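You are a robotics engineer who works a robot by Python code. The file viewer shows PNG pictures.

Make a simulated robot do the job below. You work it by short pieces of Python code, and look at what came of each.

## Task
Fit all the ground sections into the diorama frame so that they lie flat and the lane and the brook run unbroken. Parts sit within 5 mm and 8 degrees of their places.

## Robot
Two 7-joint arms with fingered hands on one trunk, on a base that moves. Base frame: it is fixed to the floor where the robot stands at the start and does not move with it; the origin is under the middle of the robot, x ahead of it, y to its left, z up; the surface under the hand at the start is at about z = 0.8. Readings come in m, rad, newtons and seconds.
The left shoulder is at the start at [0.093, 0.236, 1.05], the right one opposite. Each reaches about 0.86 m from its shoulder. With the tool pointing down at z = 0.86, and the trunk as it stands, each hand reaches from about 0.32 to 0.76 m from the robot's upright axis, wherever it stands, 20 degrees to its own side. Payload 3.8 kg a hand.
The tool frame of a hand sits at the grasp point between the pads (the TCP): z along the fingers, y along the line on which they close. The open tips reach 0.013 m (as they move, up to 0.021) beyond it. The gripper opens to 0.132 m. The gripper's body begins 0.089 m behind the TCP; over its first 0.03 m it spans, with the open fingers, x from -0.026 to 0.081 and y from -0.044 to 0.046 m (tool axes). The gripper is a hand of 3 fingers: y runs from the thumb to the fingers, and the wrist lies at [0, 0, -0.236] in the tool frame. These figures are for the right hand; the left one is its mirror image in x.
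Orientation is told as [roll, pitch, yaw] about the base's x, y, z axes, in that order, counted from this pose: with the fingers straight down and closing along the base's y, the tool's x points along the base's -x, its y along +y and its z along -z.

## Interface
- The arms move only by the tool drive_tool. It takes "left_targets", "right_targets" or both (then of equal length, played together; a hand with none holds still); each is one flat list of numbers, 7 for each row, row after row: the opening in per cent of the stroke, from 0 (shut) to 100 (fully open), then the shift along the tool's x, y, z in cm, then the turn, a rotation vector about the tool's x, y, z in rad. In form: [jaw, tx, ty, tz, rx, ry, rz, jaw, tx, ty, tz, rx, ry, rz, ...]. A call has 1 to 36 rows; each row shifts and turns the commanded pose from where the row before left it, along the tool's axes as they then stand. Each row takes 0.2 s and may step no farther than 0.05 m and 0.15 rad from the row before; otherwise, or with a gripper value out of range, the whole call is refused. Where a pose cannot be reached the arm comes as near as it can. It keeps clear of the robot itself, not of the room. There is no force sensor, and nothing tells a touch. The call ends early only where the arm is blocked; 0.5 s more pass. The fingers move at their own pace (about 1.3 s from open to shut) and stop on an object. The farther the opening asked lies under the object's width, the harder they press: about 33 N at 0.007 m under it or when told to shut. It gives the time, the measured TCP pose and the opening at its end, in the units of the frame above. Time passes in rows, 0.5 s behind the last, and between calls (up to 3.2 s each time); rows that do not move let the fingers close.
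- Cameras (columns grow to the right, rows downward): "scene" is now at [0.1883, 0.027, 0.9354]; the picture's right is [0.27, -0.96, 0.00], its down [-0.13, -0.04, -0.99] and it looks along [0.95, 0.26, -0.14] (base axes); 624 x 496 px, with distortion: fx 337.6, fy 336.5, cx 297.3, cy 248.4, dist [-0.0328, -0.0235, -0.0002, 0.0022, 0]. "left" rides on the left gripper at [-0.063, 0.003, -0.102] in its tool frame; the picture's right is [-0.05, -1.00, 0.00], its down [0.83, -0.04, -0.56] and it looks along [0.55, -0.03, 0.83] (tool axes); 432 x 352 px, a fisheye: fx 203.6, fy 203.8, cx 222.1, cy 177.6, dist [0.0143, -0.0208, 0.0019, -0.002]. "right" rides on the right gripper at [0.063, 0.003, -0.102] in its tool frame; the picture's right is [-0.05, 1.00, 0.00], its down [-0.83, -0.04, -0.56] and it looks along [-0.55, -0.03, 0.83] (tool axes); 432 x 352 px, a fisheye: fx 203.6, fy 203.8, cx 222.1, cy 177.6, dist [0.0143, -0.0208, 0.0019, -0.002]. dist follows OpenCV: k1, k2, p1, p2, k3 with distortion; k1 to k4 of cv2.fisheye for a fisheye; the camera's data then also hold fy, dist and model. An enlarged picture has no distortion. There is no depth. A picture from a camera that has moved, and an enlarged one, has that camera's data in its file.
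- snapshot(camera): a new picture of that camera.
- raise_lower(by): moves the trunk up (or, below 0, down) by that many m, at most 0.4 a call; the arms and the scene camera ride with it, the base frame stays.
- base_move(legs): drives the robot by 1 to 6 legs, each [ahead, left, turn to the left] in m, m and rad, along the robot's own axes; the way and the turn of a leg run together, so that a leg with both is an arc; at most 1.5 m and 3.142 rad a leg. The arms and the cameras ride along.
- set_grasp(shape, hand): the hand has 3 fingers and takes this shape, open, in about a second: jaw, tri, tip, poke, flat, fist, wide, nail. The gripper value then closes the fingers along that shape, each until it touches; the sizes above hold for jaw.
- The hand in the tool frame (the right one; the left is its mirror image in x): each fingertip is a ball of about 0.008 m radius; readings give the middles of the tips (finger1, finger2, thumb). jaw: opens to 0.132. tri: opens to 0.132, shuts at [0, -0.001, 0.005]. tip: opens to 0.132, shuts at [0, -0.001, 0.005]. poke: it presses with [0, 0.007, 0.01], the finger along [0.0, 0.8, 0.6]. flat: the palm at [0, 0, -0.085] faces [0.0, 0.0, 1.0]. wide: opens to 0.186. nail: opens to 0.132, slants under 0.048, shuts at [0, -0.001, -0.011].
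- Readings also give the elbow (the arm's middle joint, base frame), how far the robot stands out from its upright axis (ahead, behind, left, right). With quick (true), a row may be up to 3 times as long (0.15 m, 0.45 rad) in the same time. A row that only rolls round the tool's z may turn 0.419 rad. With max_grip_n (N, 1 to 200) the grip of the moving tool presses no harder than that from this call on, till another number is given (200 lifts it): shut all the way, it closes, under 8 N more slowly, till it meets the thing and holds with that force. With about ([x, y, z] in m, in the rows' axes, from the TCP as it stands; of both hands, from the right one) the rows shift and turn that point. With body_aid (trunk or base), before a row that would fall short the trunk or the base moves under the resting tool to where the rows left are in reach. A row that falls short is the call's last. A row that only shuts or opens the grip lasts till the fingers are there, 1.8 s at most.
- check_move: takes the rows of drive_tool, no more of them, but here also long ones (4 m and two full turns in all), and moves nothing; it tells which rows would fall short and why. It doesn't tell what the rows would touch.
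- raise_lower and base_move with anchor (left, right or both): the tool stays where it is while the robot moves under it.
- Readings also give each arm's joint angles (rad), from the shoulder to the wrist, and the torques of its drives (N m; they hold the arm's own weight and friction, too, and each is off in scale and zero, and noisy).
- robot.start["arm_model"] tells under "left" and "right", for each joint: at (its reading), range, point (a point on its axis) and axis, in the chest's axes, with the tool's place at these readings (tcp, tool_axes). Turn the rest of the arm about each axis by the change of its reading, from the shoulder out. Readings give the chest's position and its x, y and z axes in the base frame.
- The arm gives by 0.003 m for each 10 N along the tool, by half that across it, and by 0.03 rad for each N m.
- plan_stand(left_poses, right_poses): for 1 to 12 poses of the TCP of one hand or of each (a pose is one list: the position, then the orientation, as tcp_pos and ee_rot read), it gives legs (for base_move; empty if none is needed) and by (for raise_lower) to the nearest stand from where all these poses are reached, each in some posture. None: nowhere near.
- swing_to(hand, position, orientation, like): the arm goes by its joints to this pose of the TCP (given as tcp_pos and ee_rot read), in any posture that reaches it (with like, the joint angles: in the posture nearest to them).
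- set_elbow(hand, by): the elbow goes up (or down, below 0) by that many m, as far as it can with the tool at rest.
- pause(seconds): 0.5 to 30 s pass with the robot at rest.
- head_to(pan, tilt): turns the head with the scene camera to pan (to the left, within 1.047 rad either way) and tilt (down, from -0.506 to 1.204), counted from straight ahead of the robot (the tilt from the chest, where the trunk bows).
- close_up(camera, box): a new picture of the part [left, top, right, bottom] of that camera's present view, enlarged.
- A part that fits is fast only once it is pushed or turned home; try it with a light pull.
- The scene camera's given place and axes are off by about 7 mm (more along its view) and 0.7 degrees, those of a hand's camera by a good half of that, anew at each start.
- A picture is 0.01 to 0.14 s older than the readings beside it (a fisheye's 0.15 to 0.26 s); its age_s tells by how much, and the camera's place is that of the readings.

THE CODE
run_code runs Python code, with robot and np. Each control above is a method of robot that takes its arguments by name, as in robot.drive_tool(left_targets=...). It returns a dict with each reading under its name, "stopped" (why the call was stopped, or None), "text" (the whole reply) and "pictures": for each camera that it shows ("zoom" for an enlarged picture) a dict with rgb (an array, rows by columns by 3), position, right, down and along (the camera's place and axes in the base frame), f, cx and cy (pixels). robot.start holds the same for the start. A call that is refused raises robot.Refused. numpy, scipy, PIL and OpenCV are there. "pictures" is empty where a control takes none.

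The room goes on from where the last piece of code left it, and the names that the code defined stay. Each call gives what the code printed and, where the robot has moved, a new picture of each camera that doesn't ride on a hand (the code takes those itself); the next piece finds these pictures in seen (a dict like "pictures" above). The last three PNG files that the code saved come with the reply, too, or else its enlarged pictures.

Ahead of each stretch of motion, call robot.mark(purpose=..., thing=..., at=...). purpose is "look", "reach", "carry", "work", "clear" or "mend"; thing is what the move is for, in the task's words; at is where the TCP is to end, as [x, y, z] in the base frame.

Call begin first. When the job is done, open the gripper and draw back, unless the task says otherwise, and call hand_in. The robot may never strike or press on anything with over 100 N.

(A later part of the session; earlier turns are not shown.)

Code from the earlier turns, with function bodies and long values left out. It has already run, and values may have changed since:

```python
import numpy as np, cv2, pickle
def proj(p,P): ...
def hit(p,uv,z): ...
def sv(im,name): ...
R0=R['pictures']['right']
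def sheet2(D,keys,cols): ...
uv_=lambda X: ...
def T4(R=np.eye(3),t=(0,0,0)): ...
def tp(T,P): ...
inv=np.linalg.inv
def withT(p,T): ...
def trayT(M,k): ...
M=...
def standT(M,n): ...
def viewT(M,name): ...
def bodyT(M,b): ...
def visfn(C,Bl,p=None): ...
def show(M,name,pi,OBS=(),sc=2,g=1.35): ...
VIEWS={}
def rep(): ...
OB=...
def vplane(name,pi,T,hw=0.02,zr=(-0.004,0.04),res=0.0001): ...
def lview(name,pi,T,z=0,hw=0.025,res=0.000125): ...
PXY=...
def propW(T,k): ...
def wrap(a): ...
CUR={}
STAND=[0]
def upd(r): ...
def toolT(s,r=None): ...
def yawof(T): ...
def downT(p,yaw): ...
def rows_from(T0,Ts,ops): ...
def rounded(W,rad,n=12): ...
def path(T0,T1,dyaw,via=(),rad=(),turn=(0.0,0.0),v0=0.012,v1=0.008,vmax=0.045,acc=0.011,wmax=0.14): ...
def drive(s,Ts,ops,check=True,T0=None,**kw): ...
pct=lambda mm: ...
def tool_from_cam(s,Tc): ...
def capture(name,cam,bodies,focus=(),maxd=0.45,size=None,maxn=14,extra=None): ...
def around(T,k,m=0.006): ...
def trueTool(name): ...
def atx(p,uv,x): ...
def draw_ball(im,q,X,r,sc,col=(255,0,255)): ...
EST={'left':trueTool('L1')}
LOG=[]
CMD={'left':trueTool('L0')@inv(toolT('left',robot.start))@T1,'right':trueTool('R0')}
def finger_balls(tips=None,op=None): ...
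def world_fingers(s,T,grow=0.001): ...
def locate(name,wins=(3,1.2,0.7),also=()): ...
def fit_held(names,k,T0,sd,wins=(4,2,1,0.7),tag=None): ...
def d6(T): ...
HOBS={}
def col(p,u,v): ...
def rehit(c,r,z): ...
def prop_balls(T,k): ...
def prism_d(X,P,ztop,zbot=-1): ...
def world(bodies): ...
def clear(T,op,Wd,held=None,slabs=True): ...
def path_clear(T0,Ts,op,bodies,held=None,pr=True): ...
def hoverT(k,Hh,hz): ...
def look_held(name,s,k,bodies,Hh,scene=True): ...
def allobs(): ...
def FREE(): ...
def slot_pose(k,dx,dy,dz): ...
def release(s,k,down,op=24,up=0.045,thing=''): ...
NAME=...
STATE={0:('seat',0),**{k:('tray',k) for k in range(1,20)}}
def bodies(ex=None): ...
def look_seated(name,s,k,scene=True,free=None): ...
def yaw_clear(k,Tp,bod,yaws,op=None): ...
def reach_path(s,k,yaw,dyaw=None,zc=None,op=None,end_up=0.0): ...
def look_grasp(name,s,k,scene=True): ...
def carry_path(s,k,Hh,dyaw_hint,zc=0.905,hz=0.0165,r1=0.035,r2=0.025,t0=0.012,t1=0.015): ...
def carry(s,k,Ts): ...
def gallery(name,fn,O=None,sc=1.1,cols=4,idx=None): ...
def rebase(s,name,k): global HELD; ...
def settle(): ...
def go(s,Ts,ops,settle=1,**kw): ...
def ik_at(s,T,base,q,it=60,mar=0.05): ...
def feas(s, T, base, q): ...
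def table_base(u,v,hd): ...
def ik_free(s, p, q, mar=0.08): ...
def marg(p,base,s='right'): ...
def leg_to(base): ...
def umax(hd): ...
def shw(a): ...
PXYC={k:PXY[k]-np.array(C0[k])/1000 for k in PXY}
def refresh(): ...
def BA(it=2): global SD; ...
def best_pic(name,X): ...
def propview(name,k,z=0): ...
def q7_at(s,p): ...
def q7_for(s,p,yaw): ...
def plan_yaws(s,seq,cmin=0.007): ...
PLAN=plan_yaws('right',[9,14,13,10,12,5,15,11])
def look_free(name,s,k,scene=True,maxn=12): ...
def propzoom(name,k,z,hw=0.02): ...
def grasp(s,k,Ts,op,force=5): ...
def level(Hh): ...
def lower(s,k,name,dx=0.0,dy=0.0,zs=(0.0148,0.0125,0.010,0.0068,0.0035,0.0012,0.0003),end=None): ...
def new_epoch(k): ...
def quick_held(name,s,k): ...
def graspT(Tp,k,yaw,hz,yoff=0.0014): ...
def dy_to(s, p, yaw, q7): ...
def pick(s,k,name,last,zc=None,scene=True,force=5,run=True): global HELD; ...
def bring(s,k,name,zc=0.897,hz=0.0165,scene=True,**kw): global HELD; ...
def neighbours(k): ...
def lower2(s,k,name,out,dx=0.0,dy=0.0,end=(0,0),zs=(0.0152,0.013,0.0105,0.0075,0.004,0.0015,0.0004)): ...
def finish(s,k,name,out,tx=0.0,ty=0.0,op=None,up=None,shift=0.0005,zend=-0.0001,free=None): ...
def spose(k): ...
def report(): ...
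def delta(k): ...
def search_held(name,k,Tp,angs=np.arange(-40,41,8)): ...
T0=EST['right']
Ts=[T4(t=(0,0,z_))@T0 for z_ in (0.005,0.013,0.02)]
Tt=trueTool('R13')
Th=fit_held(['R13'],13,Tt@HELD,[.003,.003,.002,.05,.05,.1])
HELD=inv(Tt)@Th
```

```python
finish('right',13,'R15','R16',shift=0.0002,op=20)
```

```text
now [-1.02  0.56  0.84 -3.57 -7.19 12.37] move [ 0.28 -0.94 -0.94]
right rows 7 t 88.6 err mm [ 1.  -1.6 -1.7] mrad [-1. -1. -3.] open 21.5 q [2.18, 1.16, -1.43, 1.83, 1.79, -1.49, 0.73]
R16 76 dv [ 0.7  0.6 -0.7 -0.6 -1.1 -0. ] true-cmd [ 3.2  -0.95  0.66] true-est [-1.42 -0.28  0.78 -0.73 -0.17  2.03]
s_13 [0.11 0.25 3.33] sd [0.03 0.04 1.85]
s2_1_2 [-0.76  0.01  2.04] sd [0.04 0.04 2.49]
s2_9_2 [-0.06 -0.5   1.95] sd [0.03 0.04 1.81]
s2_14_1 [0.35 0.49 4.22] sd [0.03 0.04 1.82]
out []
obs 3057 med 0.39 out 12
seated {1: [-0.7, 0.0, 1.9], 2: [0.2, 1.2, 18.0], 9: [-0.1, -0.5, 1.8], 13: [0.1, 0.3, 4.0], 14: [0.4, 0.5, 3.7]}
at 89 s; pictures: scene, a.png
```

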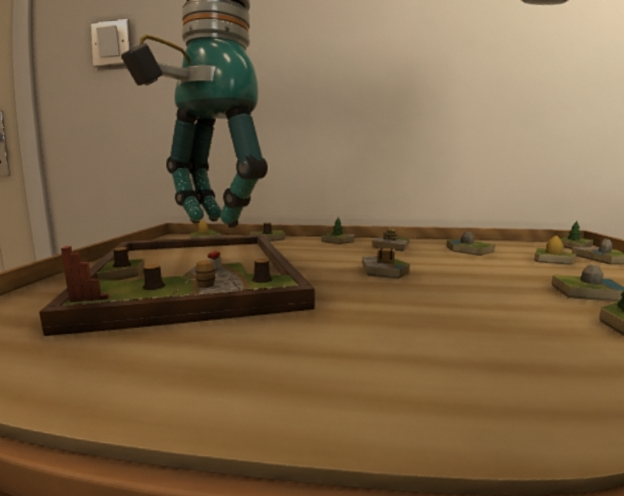

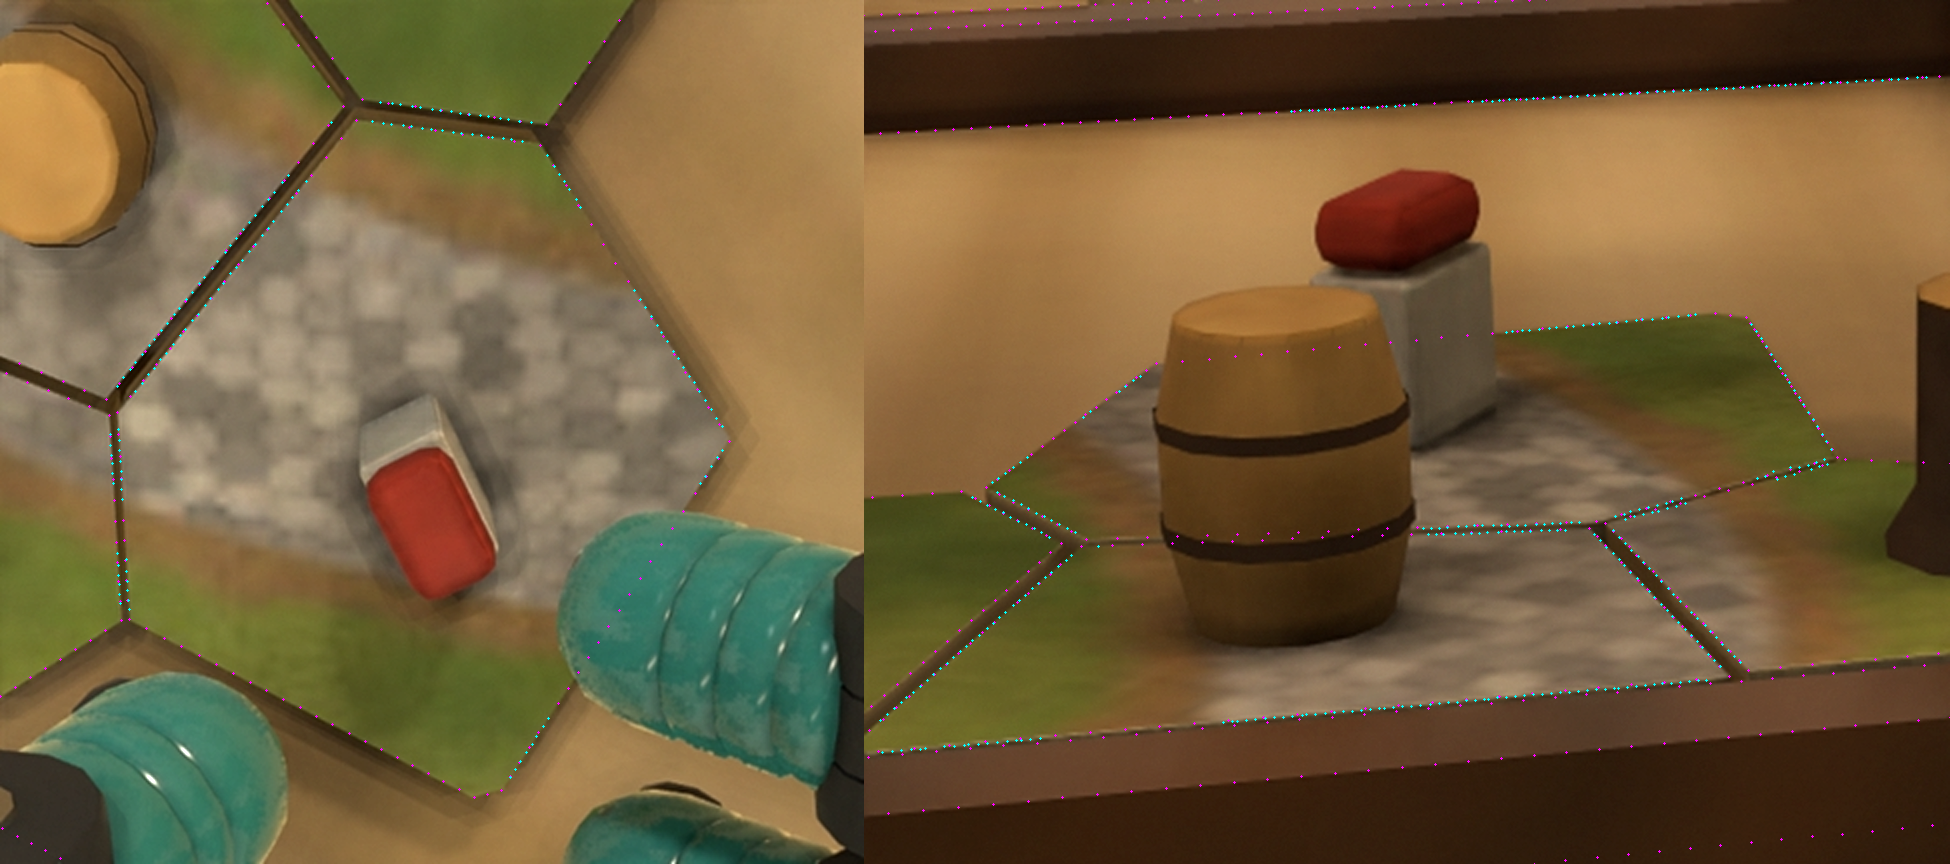

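```python
def closest_views(k,z,n=2):
    X=tp(trayT(M,k),[*PXY[k],z]); c=[]
    for name,v in VIEWS.items():
        if v['cam']=='scene' or ('tray',k) not in v['bodies'] or name not in OB: continue
        i=best_pic(name,X)
        if i is None: continue
        p=v['pics'][i]; q=withT(p,viewT(M,name)); u=proj(q,X).round().astype(int)
        if 'dist' in p or min(u[0],u[1],431-u[0],431-u[1])<12: continue
        if not visfn(q['position'],v.get('extra',np.zeros((0,4))),q)(X[None])[0]: continue
        c.append((np.linalg.norm(X-q['position']),name,i))
    return sorted(c)[:n]
D={}
for k,z_ in [(10,0.034),(5,0.034),(12,0.0245),(16,0.034),(19,0.034),(17,0.0245),(15,0.0),(11,0.0),(18,0.0)]:
    for d_,name,i in closest_views(k,z_): D['%d %s'%(k,name)]=lview(name,i,trayT(M,k)@T4(t=(*PXY[k],0)),z=z_,hw=0.02,res=0.000125)
sv(sheet2(D,list(D),6),'a.png')
PLAN=plan_yaws('right',[10,12,5,15,11])
```

```text
10 pick -83 place -10 turn 73 q7 0.28 0.68 clr 7 9 thumb(frame) -50
12 pick 3 place -115 turn -118 q7 -0.73 2.56 clr 45 7 thumb(frame) -155
5 pick -159 place -105 turn 54 q7 2.31 2.38 clr 26 12 thumb(frame) -145
15 pick -157 place -35 turn 122 q7 2.39 0.93 clr 56 15 thumb(frame) -75
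11 pick -112 place -5 turn 107 q7 0.97 0.29 clr 15 28 thumb(frame) -45
at 89 s; pictures: a.png
```

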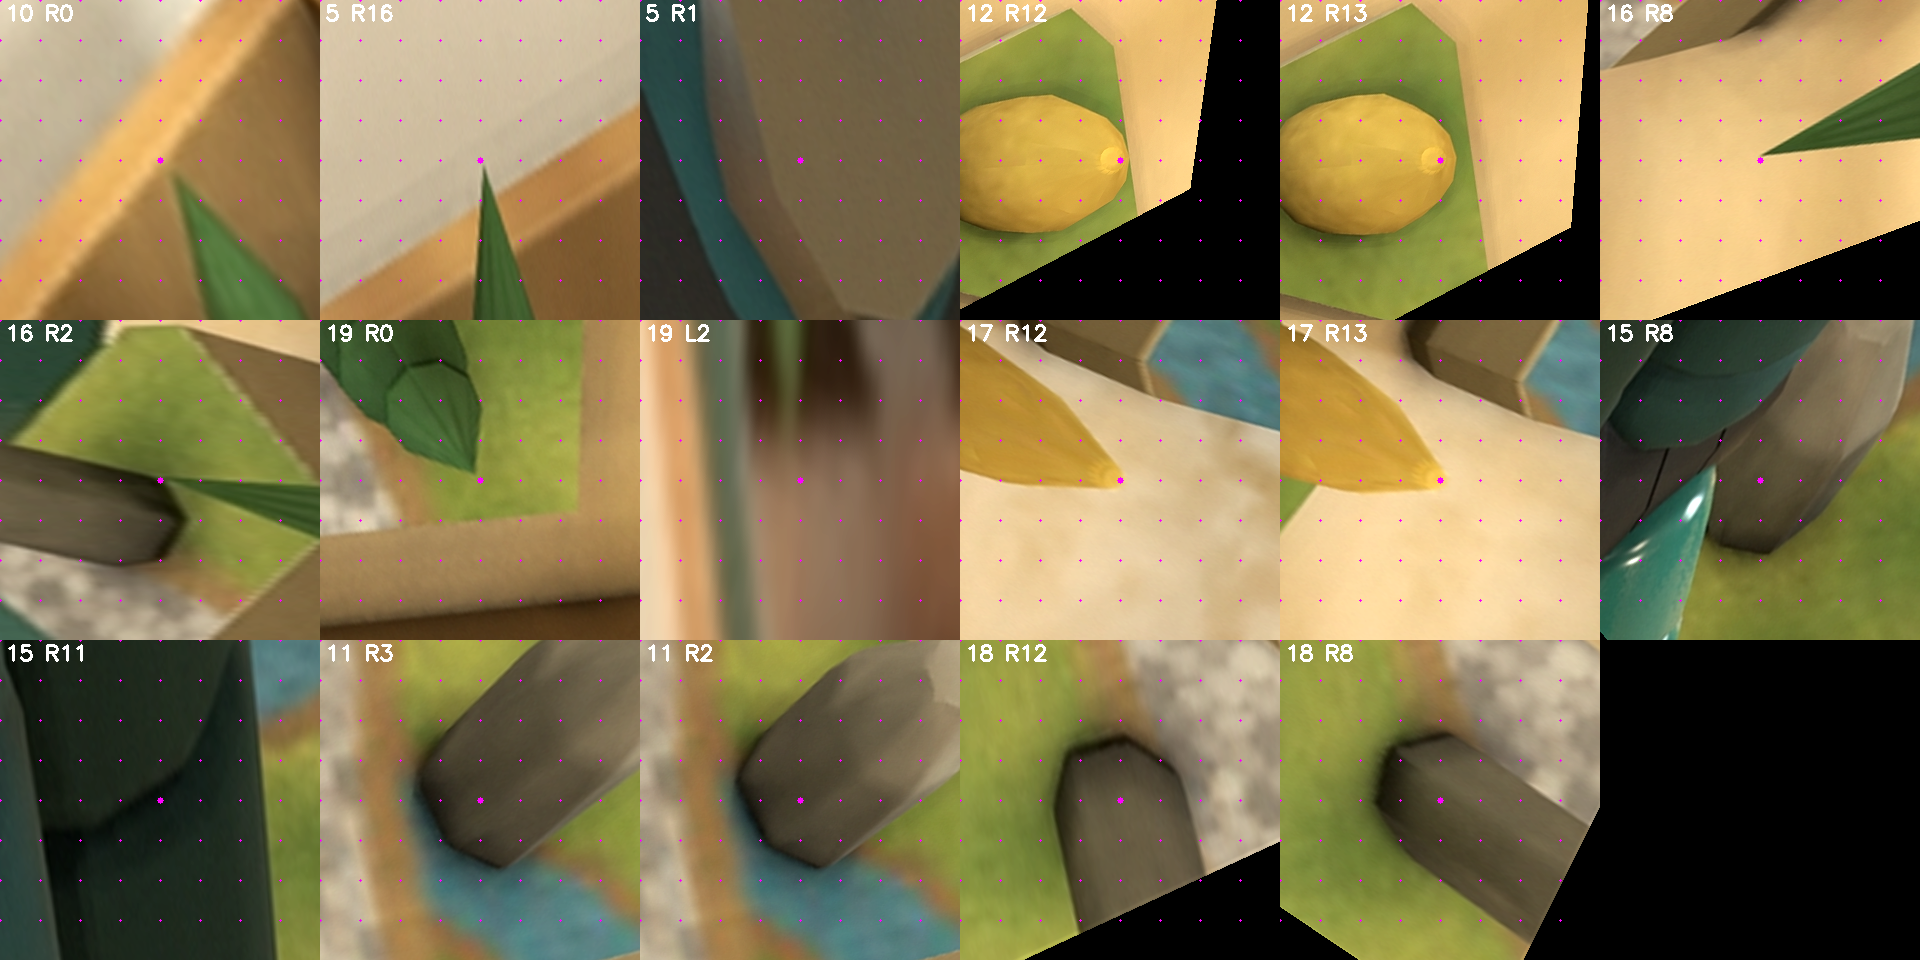

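```python
for k,d_ in {10:(0.9,-0.6),5:(0.4,-0.3),12:(-0.8,0),19:(-0.5,0.7),17:(-0.7,0.3),16:(0,0.5)}.items(): PXYC[k]+=np.array(d_)/1000
refresh()
qR0=withT(R0,viewT(M,'R0')); print('shelf foot',uv_(hit(qR0,(169,283),0.797)),uv_(hit(qR0,(133,251),0.797)),'red drum',uv_(hit(qR0,(169,247),0.797)),'tree',uv_(propW(trayT(M,10),10)))
pick('right',10,'R17','R16',zc=0.90,run=False)
```

```text
shelf foot (0.959, -0.66) (0.729, -0.661) red drum (0.742, -0.519) tree (0.889, -0.411)
 clr f 32 34 50 59 47 43 50 73 59 53 53 50 59 59 34 16 7(wall)
turn -71 rows 17
not run 0.007419362664501395
at 89 s; pictures: none, as the robot has not moved
```

```python
def look_grasp(name,s,k,scene=True):
    Tt=standT(M,STAND[0])@toolT(s); Tp=bodyT(M,STATE[k]); bod=bodies(k)
    capture(name,s,bod,focus=[around(Tp,k,0.009)],extra=world_fingers(s,Tt),maxn=8,maxd=0.6); locate(name,wins=(2.5,1,0.7)); Tt=trueTool(name); names=[name]
    print('true-cmd',((Tt[:3,3]-CMD[s][:3,3])*1000).round(2),'true-est',(d6(inv(EST[s])@Tt)*1000).round(2)); LOG.append((name,s,CMD[s].copy(),Tt.copy(),toolT(s))); EST[s]=Tt
    if scene:
        capture('S'+name,'scene',bod,focus=[around(Tp,k,0.009)],maxd=0.9,maxn=6,extra=world_fingers(s,Tt)); locate('S'+name,wins=(2,1,0.7)); scene=len(VIEWS['S'+name]['pics'])>0
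    Th=search_held(name,k,Tp,angs=(0,-8,8,-16,16,-24,24))
    Th=fit_held([name,'S'+name] if scene else names,k,Th,[.002,.002,.001,.025,.025,.05],wins=(1.5,1,0.7))
    Hh=inv(Tt)@Th; print('moved on the tray',(d6(inv(Tp)@Th)*1000).round(1),'prop in tool',(tp(Hh,[*PXY[k],0])*1000).round(1),'tilt in tool',(Hh[:2,2]*1000).round(0),'tips',CUR[s+'_fingertips'])
    ims=[show(M,name,0,HOBS[name]+OB[name],2)]
    if scene: ims.append(show(M,'S'+name,0,HOBS[name]+OB['S'+name],1.74)[:864])
    sv(np.hstack(ims),'a.png'); return Hh
pick('right',10,'R17','R16',zc=0.90)
```

```text
clr f 32 34 50 59 47 43 50 73 59 53 53 50 59 59 34 16 7(wall)
turn -71 rows 17
right rows 19 t 94.1 err mm [-2.4  0.1 -0.3] mrad [3. 4. 0.] open 9.2 q [1.75, 1.77, -1.63, 0.84, 2.04, -1.42, 0.25]
R17 n 11 med 0.36 out 0 dv [ 0.7 -0.2 -0.  -1.2  0.7 -2.3] sd [0.15 0.18 0.19 0.86 1.36 0.83]
true-cmd [2.62 0.33 2.32] true-est [ 1.47 -0.58 -0.8   5.47  3.41 -1.77]
SR17 n 83 med 0.54 out 0 dv [-0.1 -0.1  0.3 -0.2  0.4 -0.2] sd [0.07 0.04 0.06 0.09 0.17 0.05]
search (51, -8)
held 10 [('R17', 0, 31, 0.3), ('R17', 1, 12, 0.3), ('R17', 3, 7, 0.8), ('SR17', 0, 41, 0.5), ('SR17', 1, 28, 0.9)]
  d [-0.   -0.02 -0.02 -2.95  3.49  0.19] sd [0.08 0.07 0.14 4.89 6.2  3.67]
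moved on the tray [ 0.2 -1.5 -0.1 -1.5  1.2  0.6] prop in tool [-0.7  0.8 24.3] tilt in tool [ 1. -5.] tips [[0.0119, 0.0105, 0.0047], [-0.0117, 0.0114, 0.0059], [-0.0003, -0.0163, 0.0039]]
at 94 s; pictures: scene, a.png
```

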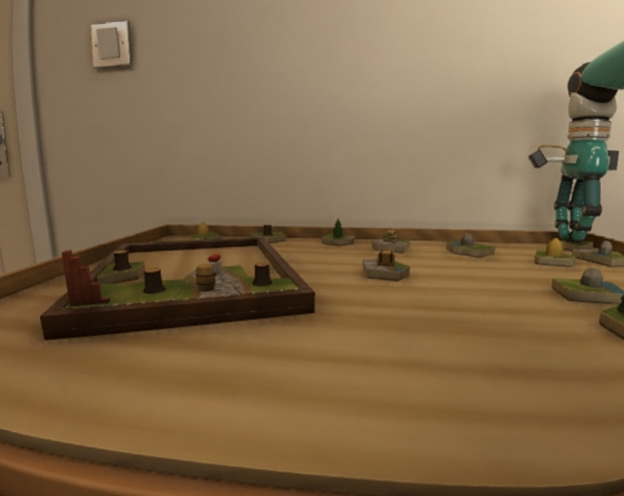

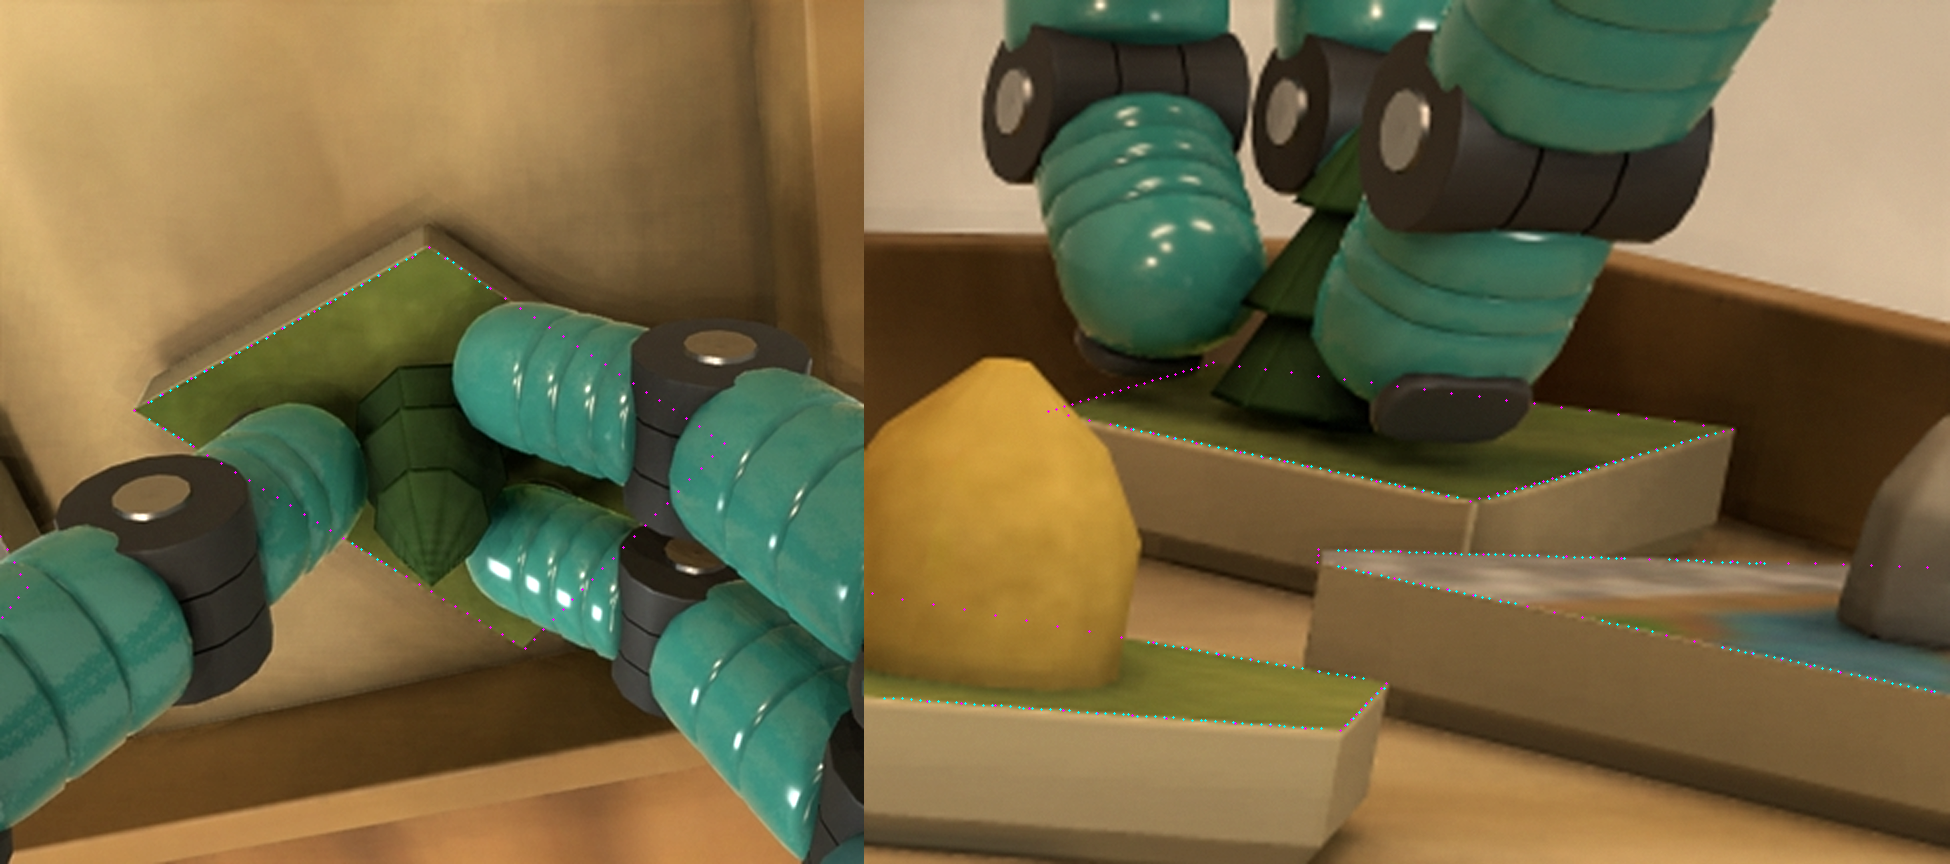

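```python
def test_lift(s,k,name):
    global HELD
    T0=EST[s]; Ts=[T4(t=(0,0,z_))@T0 for z_ in (0.005,0.013,0.02)]
    robot.mark(purpose='carry',thing=NAME[k],at=[float(x) for x in hoverT(k,HELD,0.0165)[:3,3]])
    go(s,Ts,0); Tt=EST[s]; capture(name,s,bodies(k),focus=[around(Tt@HELD,k,0.008)],extra=world_fingers(s,Tt),maxn=6,maxd=0.6); locate(name,wins=(2,1,0.7)); Tt=trueTool(name); EST[s]=Tt
    capture('S'+name,'scene',bodies(k),focus=[around(Tt@HELD,k,0.009)],maxd=0.9,maxn=6,extra=world_fingers(s,Tt)); locate('S'+name,wins=(2,1,0.7))
    Th=fit_held([name],k,Tt@HELD,[.003,.003,.002,.05,.05,.1]); Th=fit_held([name,'S'+name],k,Th,[.002,.002,.002,.04,.04,.05],wins=(3,1.5,0.7))
    print('slip',(d6(inv(HELD)@inv(Tt)@Th)*1000).round(1)); HELD=inv(Tt)@Th
    sv(np.hstack([show(M,name,0,HOBS[name],2),show(M,'S'+name,0,HOBS[name],1.74)[:864]]),'a.png')
test_lift('right',10,'R18')
```

```text
right rows 3 t 95.1 err mm [ 0.2 -0.3 -2.2] mrad [ 1. -1.  0.] open 7.3 q [1.78, 1.78, -1.6, 0.82, 2.0, -1.47, 0.25]
R18 n 11 med 0.51 out 0 dv [-0.1  0.1  0.3 -2.   0.3 -2.1] sd [0.14 0.16 0.15 0.74 1.09 0.66]
SR18 n 83 med 0.51 out 0 dv [-0.1 -0.1  0.3 -0.2  0.4 -0.2] sd [0.07 0.04 0.06 0.09 0.17 0.05]
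held 10 [('R18', 0, 33, 0.1), ('R18', 1, 10, 0.1), ('R18', 3, 8, 0.1)]
  d [  0.82  -0.95  -0.46 -23.18  38.29 -40.43] sd [ 0.63  0.16  1.5  19.57 25.65 10.03]
held 10 [('R18', 0, 32, 0.6), ('R18', 1, 11, 0.7), ('R18', 3, 8, 0.5), ('SR18', 0, 44, 0.7), ('SR18', 1, 30, 0.1), ('SR18', 2, 24, 0.4), ('SR18', 3, 15, 1.1)]
  d [  0.03  -0.06  -0.04 -12.28  -3.18  -6.37] sd [0.07 0.07 0.06 2.59 3.35 3.57]
slip [  0.8  -1.   -0.5 -35.6  35.3 -46.5]
at 96 s; pictures: scene, a.png
```

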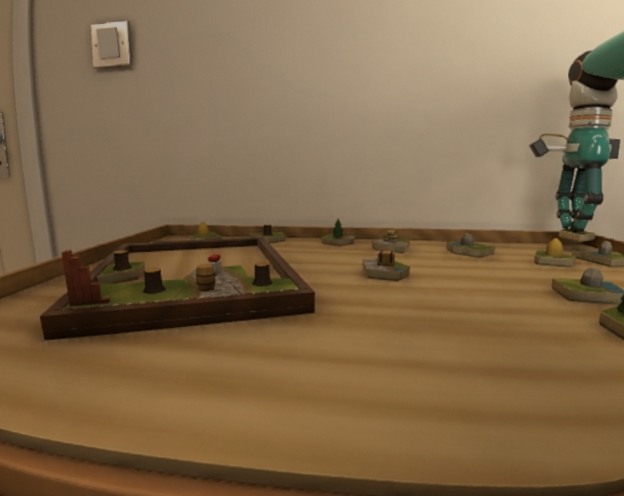

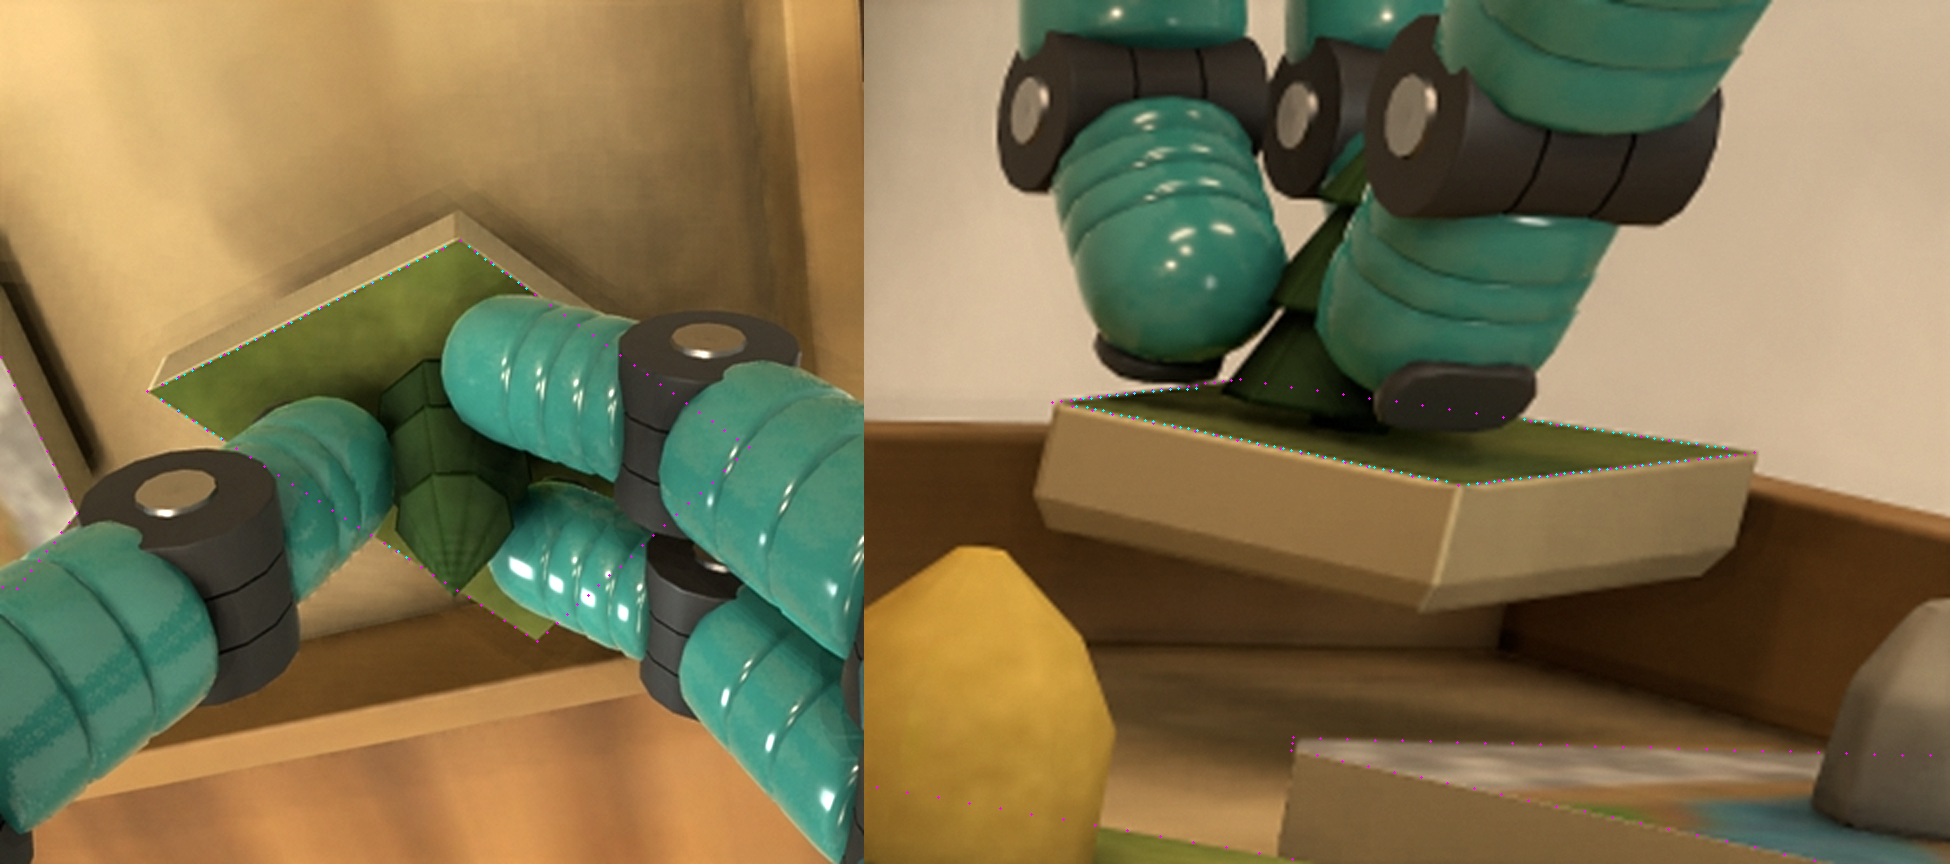

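```python
bring('right',10,'R19',zc=0.897,t0=0.002)
```

```text
turn 76 rows 16
 clr f 30 44 65 61 51 55 56 65 60 40 40 49 55 40 26 18
 clr h 6(wall) 16 39 25 25 35 30 43 40 22 22 25 38 22 10 5(slab14)
right rows 16 t 99.2 err mm [-1.8 -2.3 -2. ] mrad [-3. -1. -0.] open 6.8 q [2.12, 1.24, -1.46, 1.92, 1.73, -1.5, 0.65]
R19 n 63 med 0.68 out 0 dv [ 1.4 -0.8 -0.3  0.1 -0.2  0.5] sd [0.02 0.03 0.02 0.13 0.11 0.1 ]
true-cmd [ 2.12 -1.45  1.57] true-est [ 1.25 -1.13  1.05  0.3  -1.3   0.16]
held 10 [('R19', 0, 33, 0.1), ('R19', 1, 10, 0.2), ('R19', 3, 7, 0.2)]
  d [ -0.57  -0.12  -0.2  -11.59  11.64   7.2 ] sd [ 0.38  0.15  0.82 13.8  14.95  7.31]
SR19 n 70 med 0.48 out 0 dv [-0.  -0.   0.3 -0.1  0.5 -0.1] sd [0.09 0.04 0.06 0.1  0.2  0.06]
held 10 [('R19', 0, 33, 0.9), ('R19', 1, 11, 0.4), ('R19', 3, 7, 0.4), ('SR19', 0, 41, 0.1), ('SR19', 1, 21, 0.2), ('SR19', 2, 4, 0.3), ('SR19', 3, 19, 0.9)]
  d [ -0.44  -0.19  -0.4  -25.38  11.63  -0.47] sd [0.05 0.07 0.05 2.03 2.84 2.7 ]
held vs slot [ -0.54  -1.82  14.99 -24.73  10.47  -0.66]  slip [ -0.4  -0.2  -0.4 -25.4  11.6  -0.5]
at 100 s; pictures: scene, a.png
```

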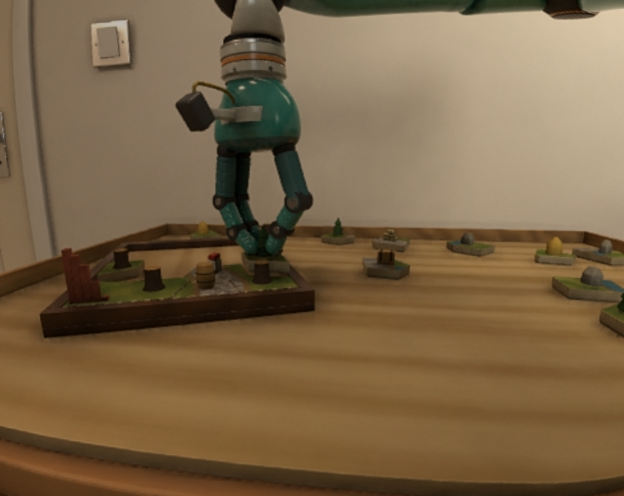

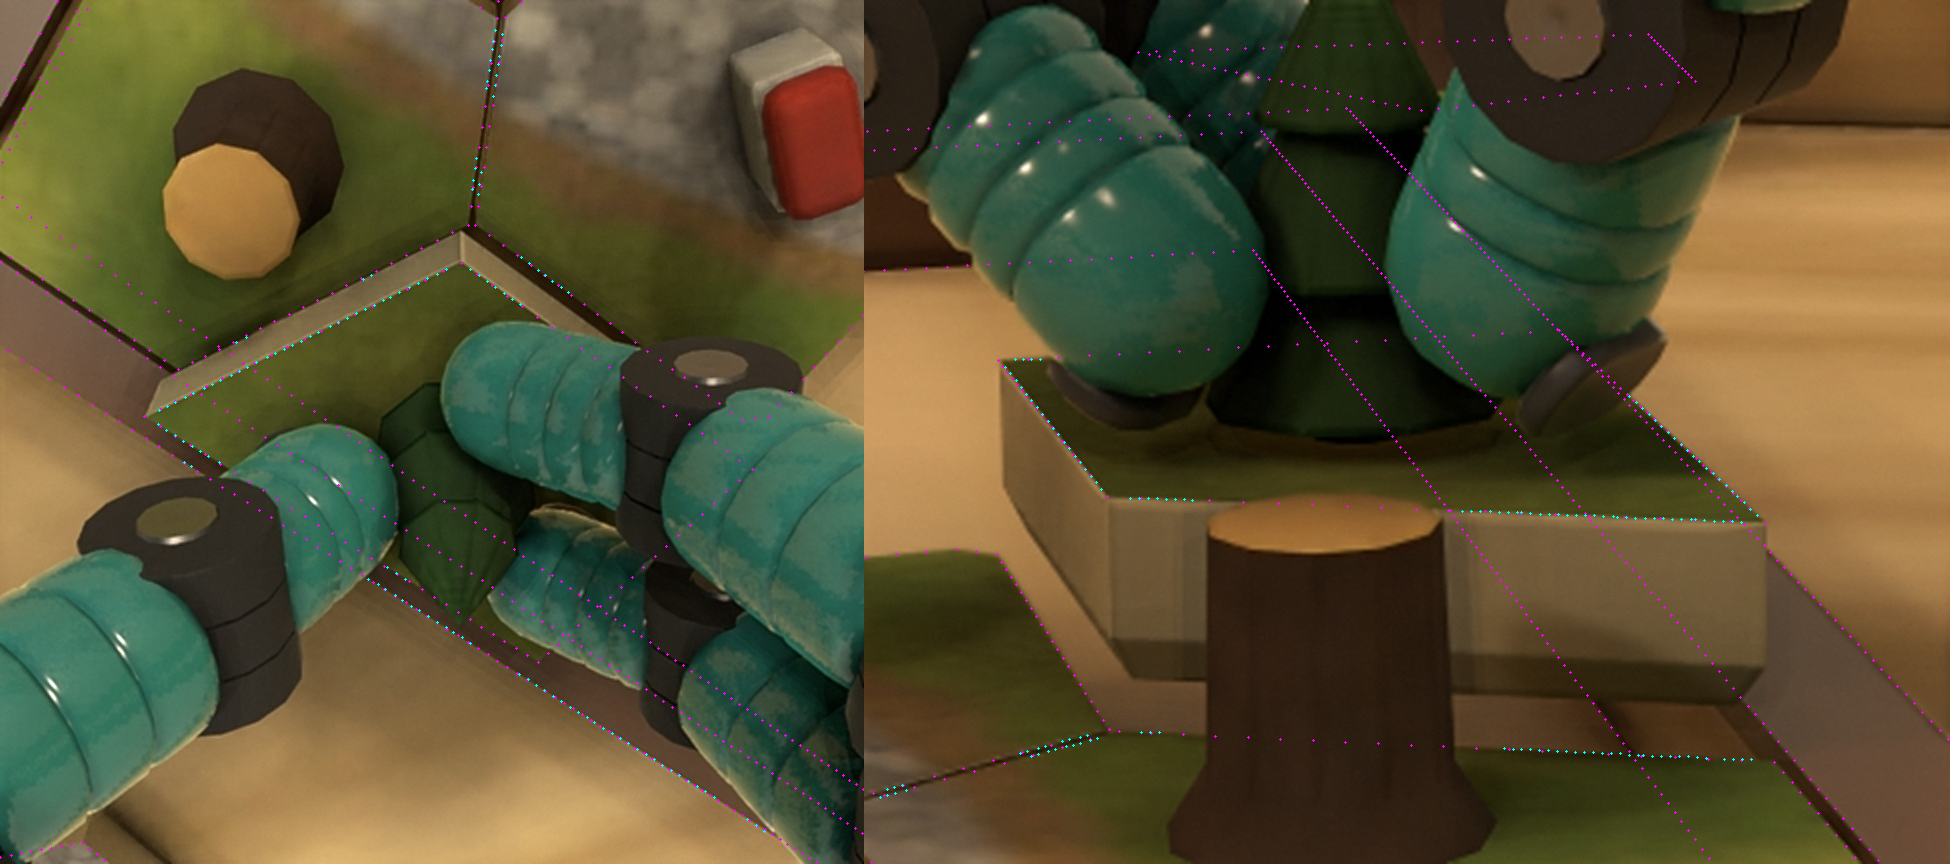

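```python
lower2('right',10,'R19','R20',dx=0.0001,dy=0.001,end=(0.0001,0.0003),zs=(0.0146,0.0135,0.0112,0.008,0.004,0.0015,0.0004))
```

```text
held vs slot [ -0.54  -1.82  14.99 -24.73  10.47  -0.66]
right rows 7 t 101.6 err mm [-0.3  0.3 -1.9] mrad [ 0. -2. -1.] open 6.4 q [2.14, 1.23, -1.5, 1.94, 1.69, -1.47, 0.68]
R20 n 42 med 0.61 out 0 dv [ 0.9  0.6 -0.8  0.9  0.5 -0.1] sd [0.05 0.05 0.04 0.19 0.15 0.11]
true-est [ 0.66  0.88  0.93 -1.2  -1.09  1.38]
held 10 [('R20', 0, 32, 0.0), ('R20', 1, 11, 0.5), ('R20', 3, 8, 0.8)]
  d [ -0.02  -0.11   0.32  -3.91 -14.66 -10.56] sd [0.17 0.11 0.34 8.85 7.54 5.32]
held vs slot [ -0.94   0.49  -0.23  -2.24 -14.57 -11.86]  slip [ -0.   -0.1   0.3  -3.9 -14.7 -10.6]
at 102 s; pictures: scene, a.png
```

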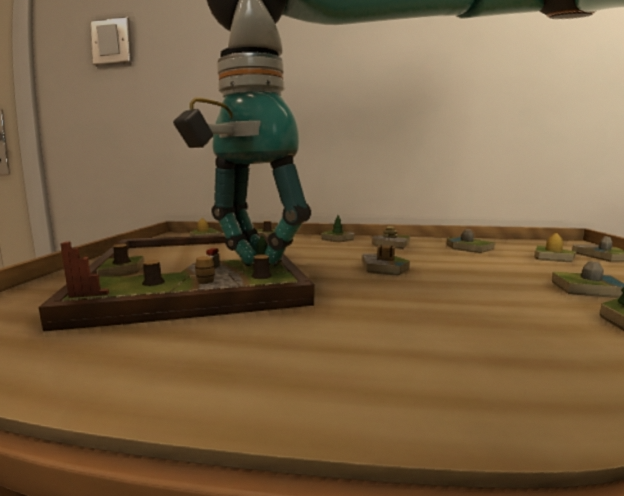

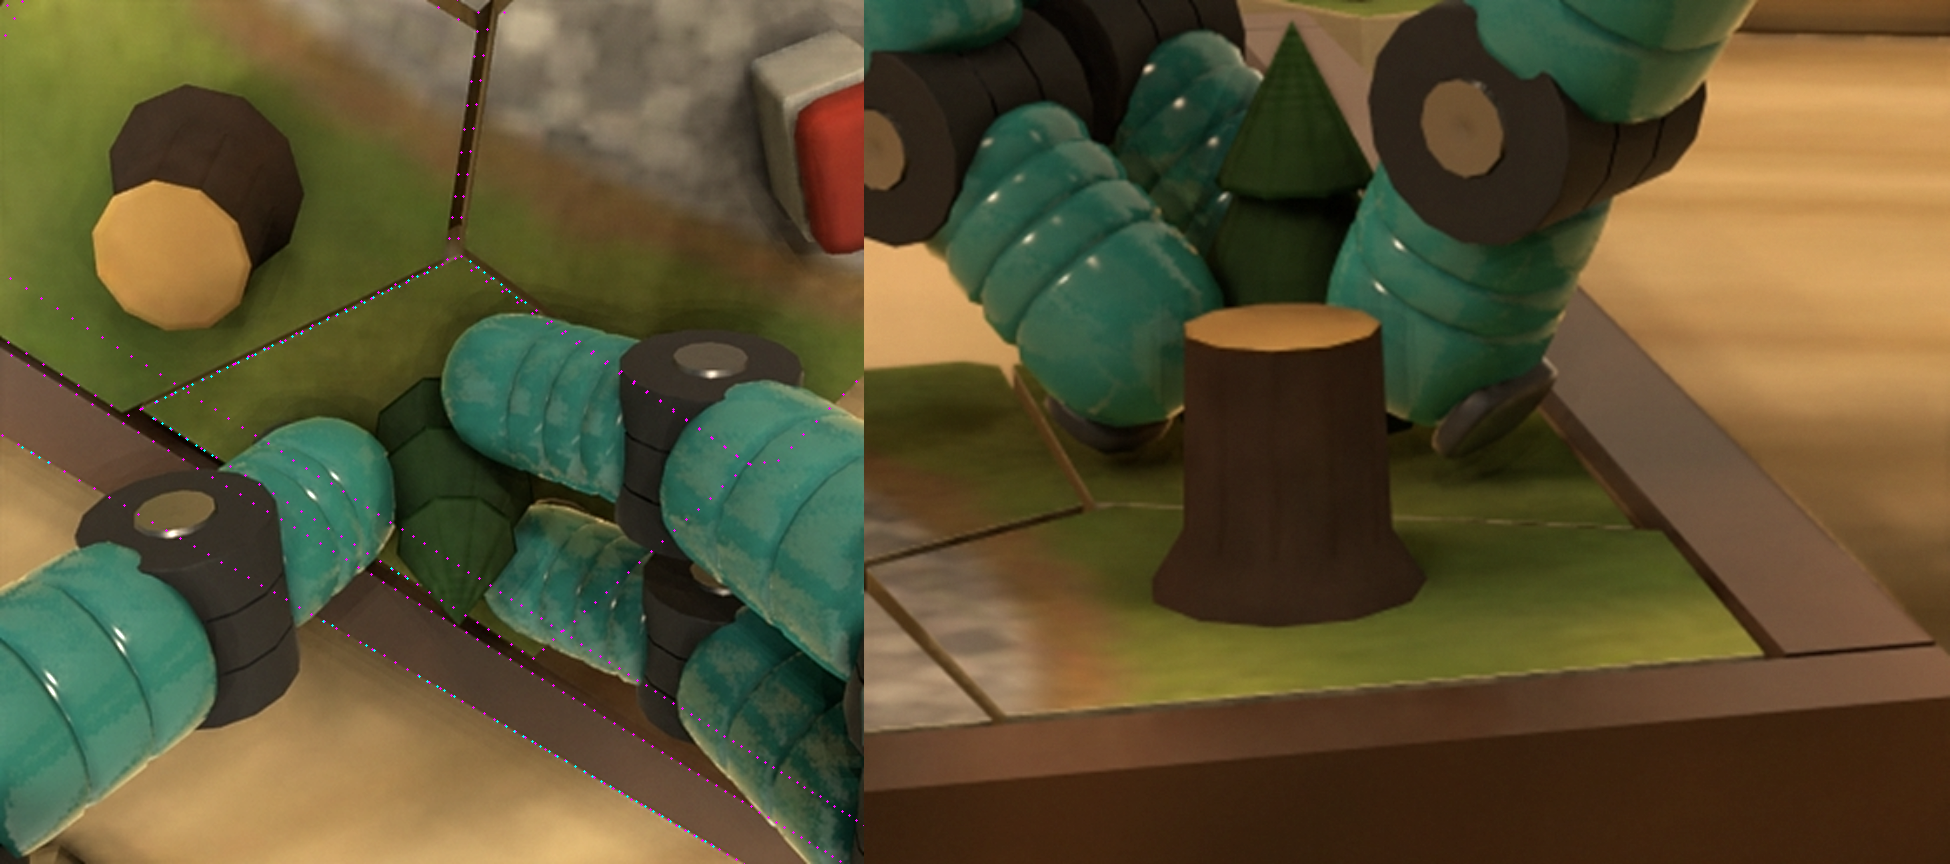

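```python
finish('right',10,'R20','R21',shift=0.0002,zend=-0.0002,free=[13,14,9])
```

```text
now [ -0.94   0.53  -0.46   1.68   0.09 -11.85] move [ 0.23 -0.96  0.26]
right rows 7 t 104.8 err mm [ 0.7 -2.5  1.1] mrad [-0. -1. -4.] open 25.2 q [2.2, 1.25, -1.46, 1.92, 1.77, -1.56, 0.64]
R21 74 dv [ 0.1 -0.2 -0.1  0.1 -0.7  0.4] true-cmd [ 2.14 -0.99  1.17] true-est [-0.53 -0.31 -0.54  0.29 -0.24  3.46]
s_10 [0.05 0.13 8.42] sd [0.04 0.05 1.76]
s2_13_1 [-1.28  0.33 -3.77] sd [0.04 0.04 2.08]
s2_14_2 [  0.2    0.02 -10.2 ] sd [0.04 0.03 1.64]
s2_9_2 [-0.12 -0.54  0.84] sd [0.04 0.04 1.8 ]
out []
obs 3596 med 0.39 out 11
seated {1: [-0.7, 0.0, 2.7], 2: [0.3, 1.2, 17.8], 9: [-0.1, -0.5, 1.5], 10: [0.1, 0.1, 8.2], 13: [-1.3, 0.3, -3.8], 14: [0.2, 0.0, -10.2]}
at 105 s; pictures: scene, a.png
```

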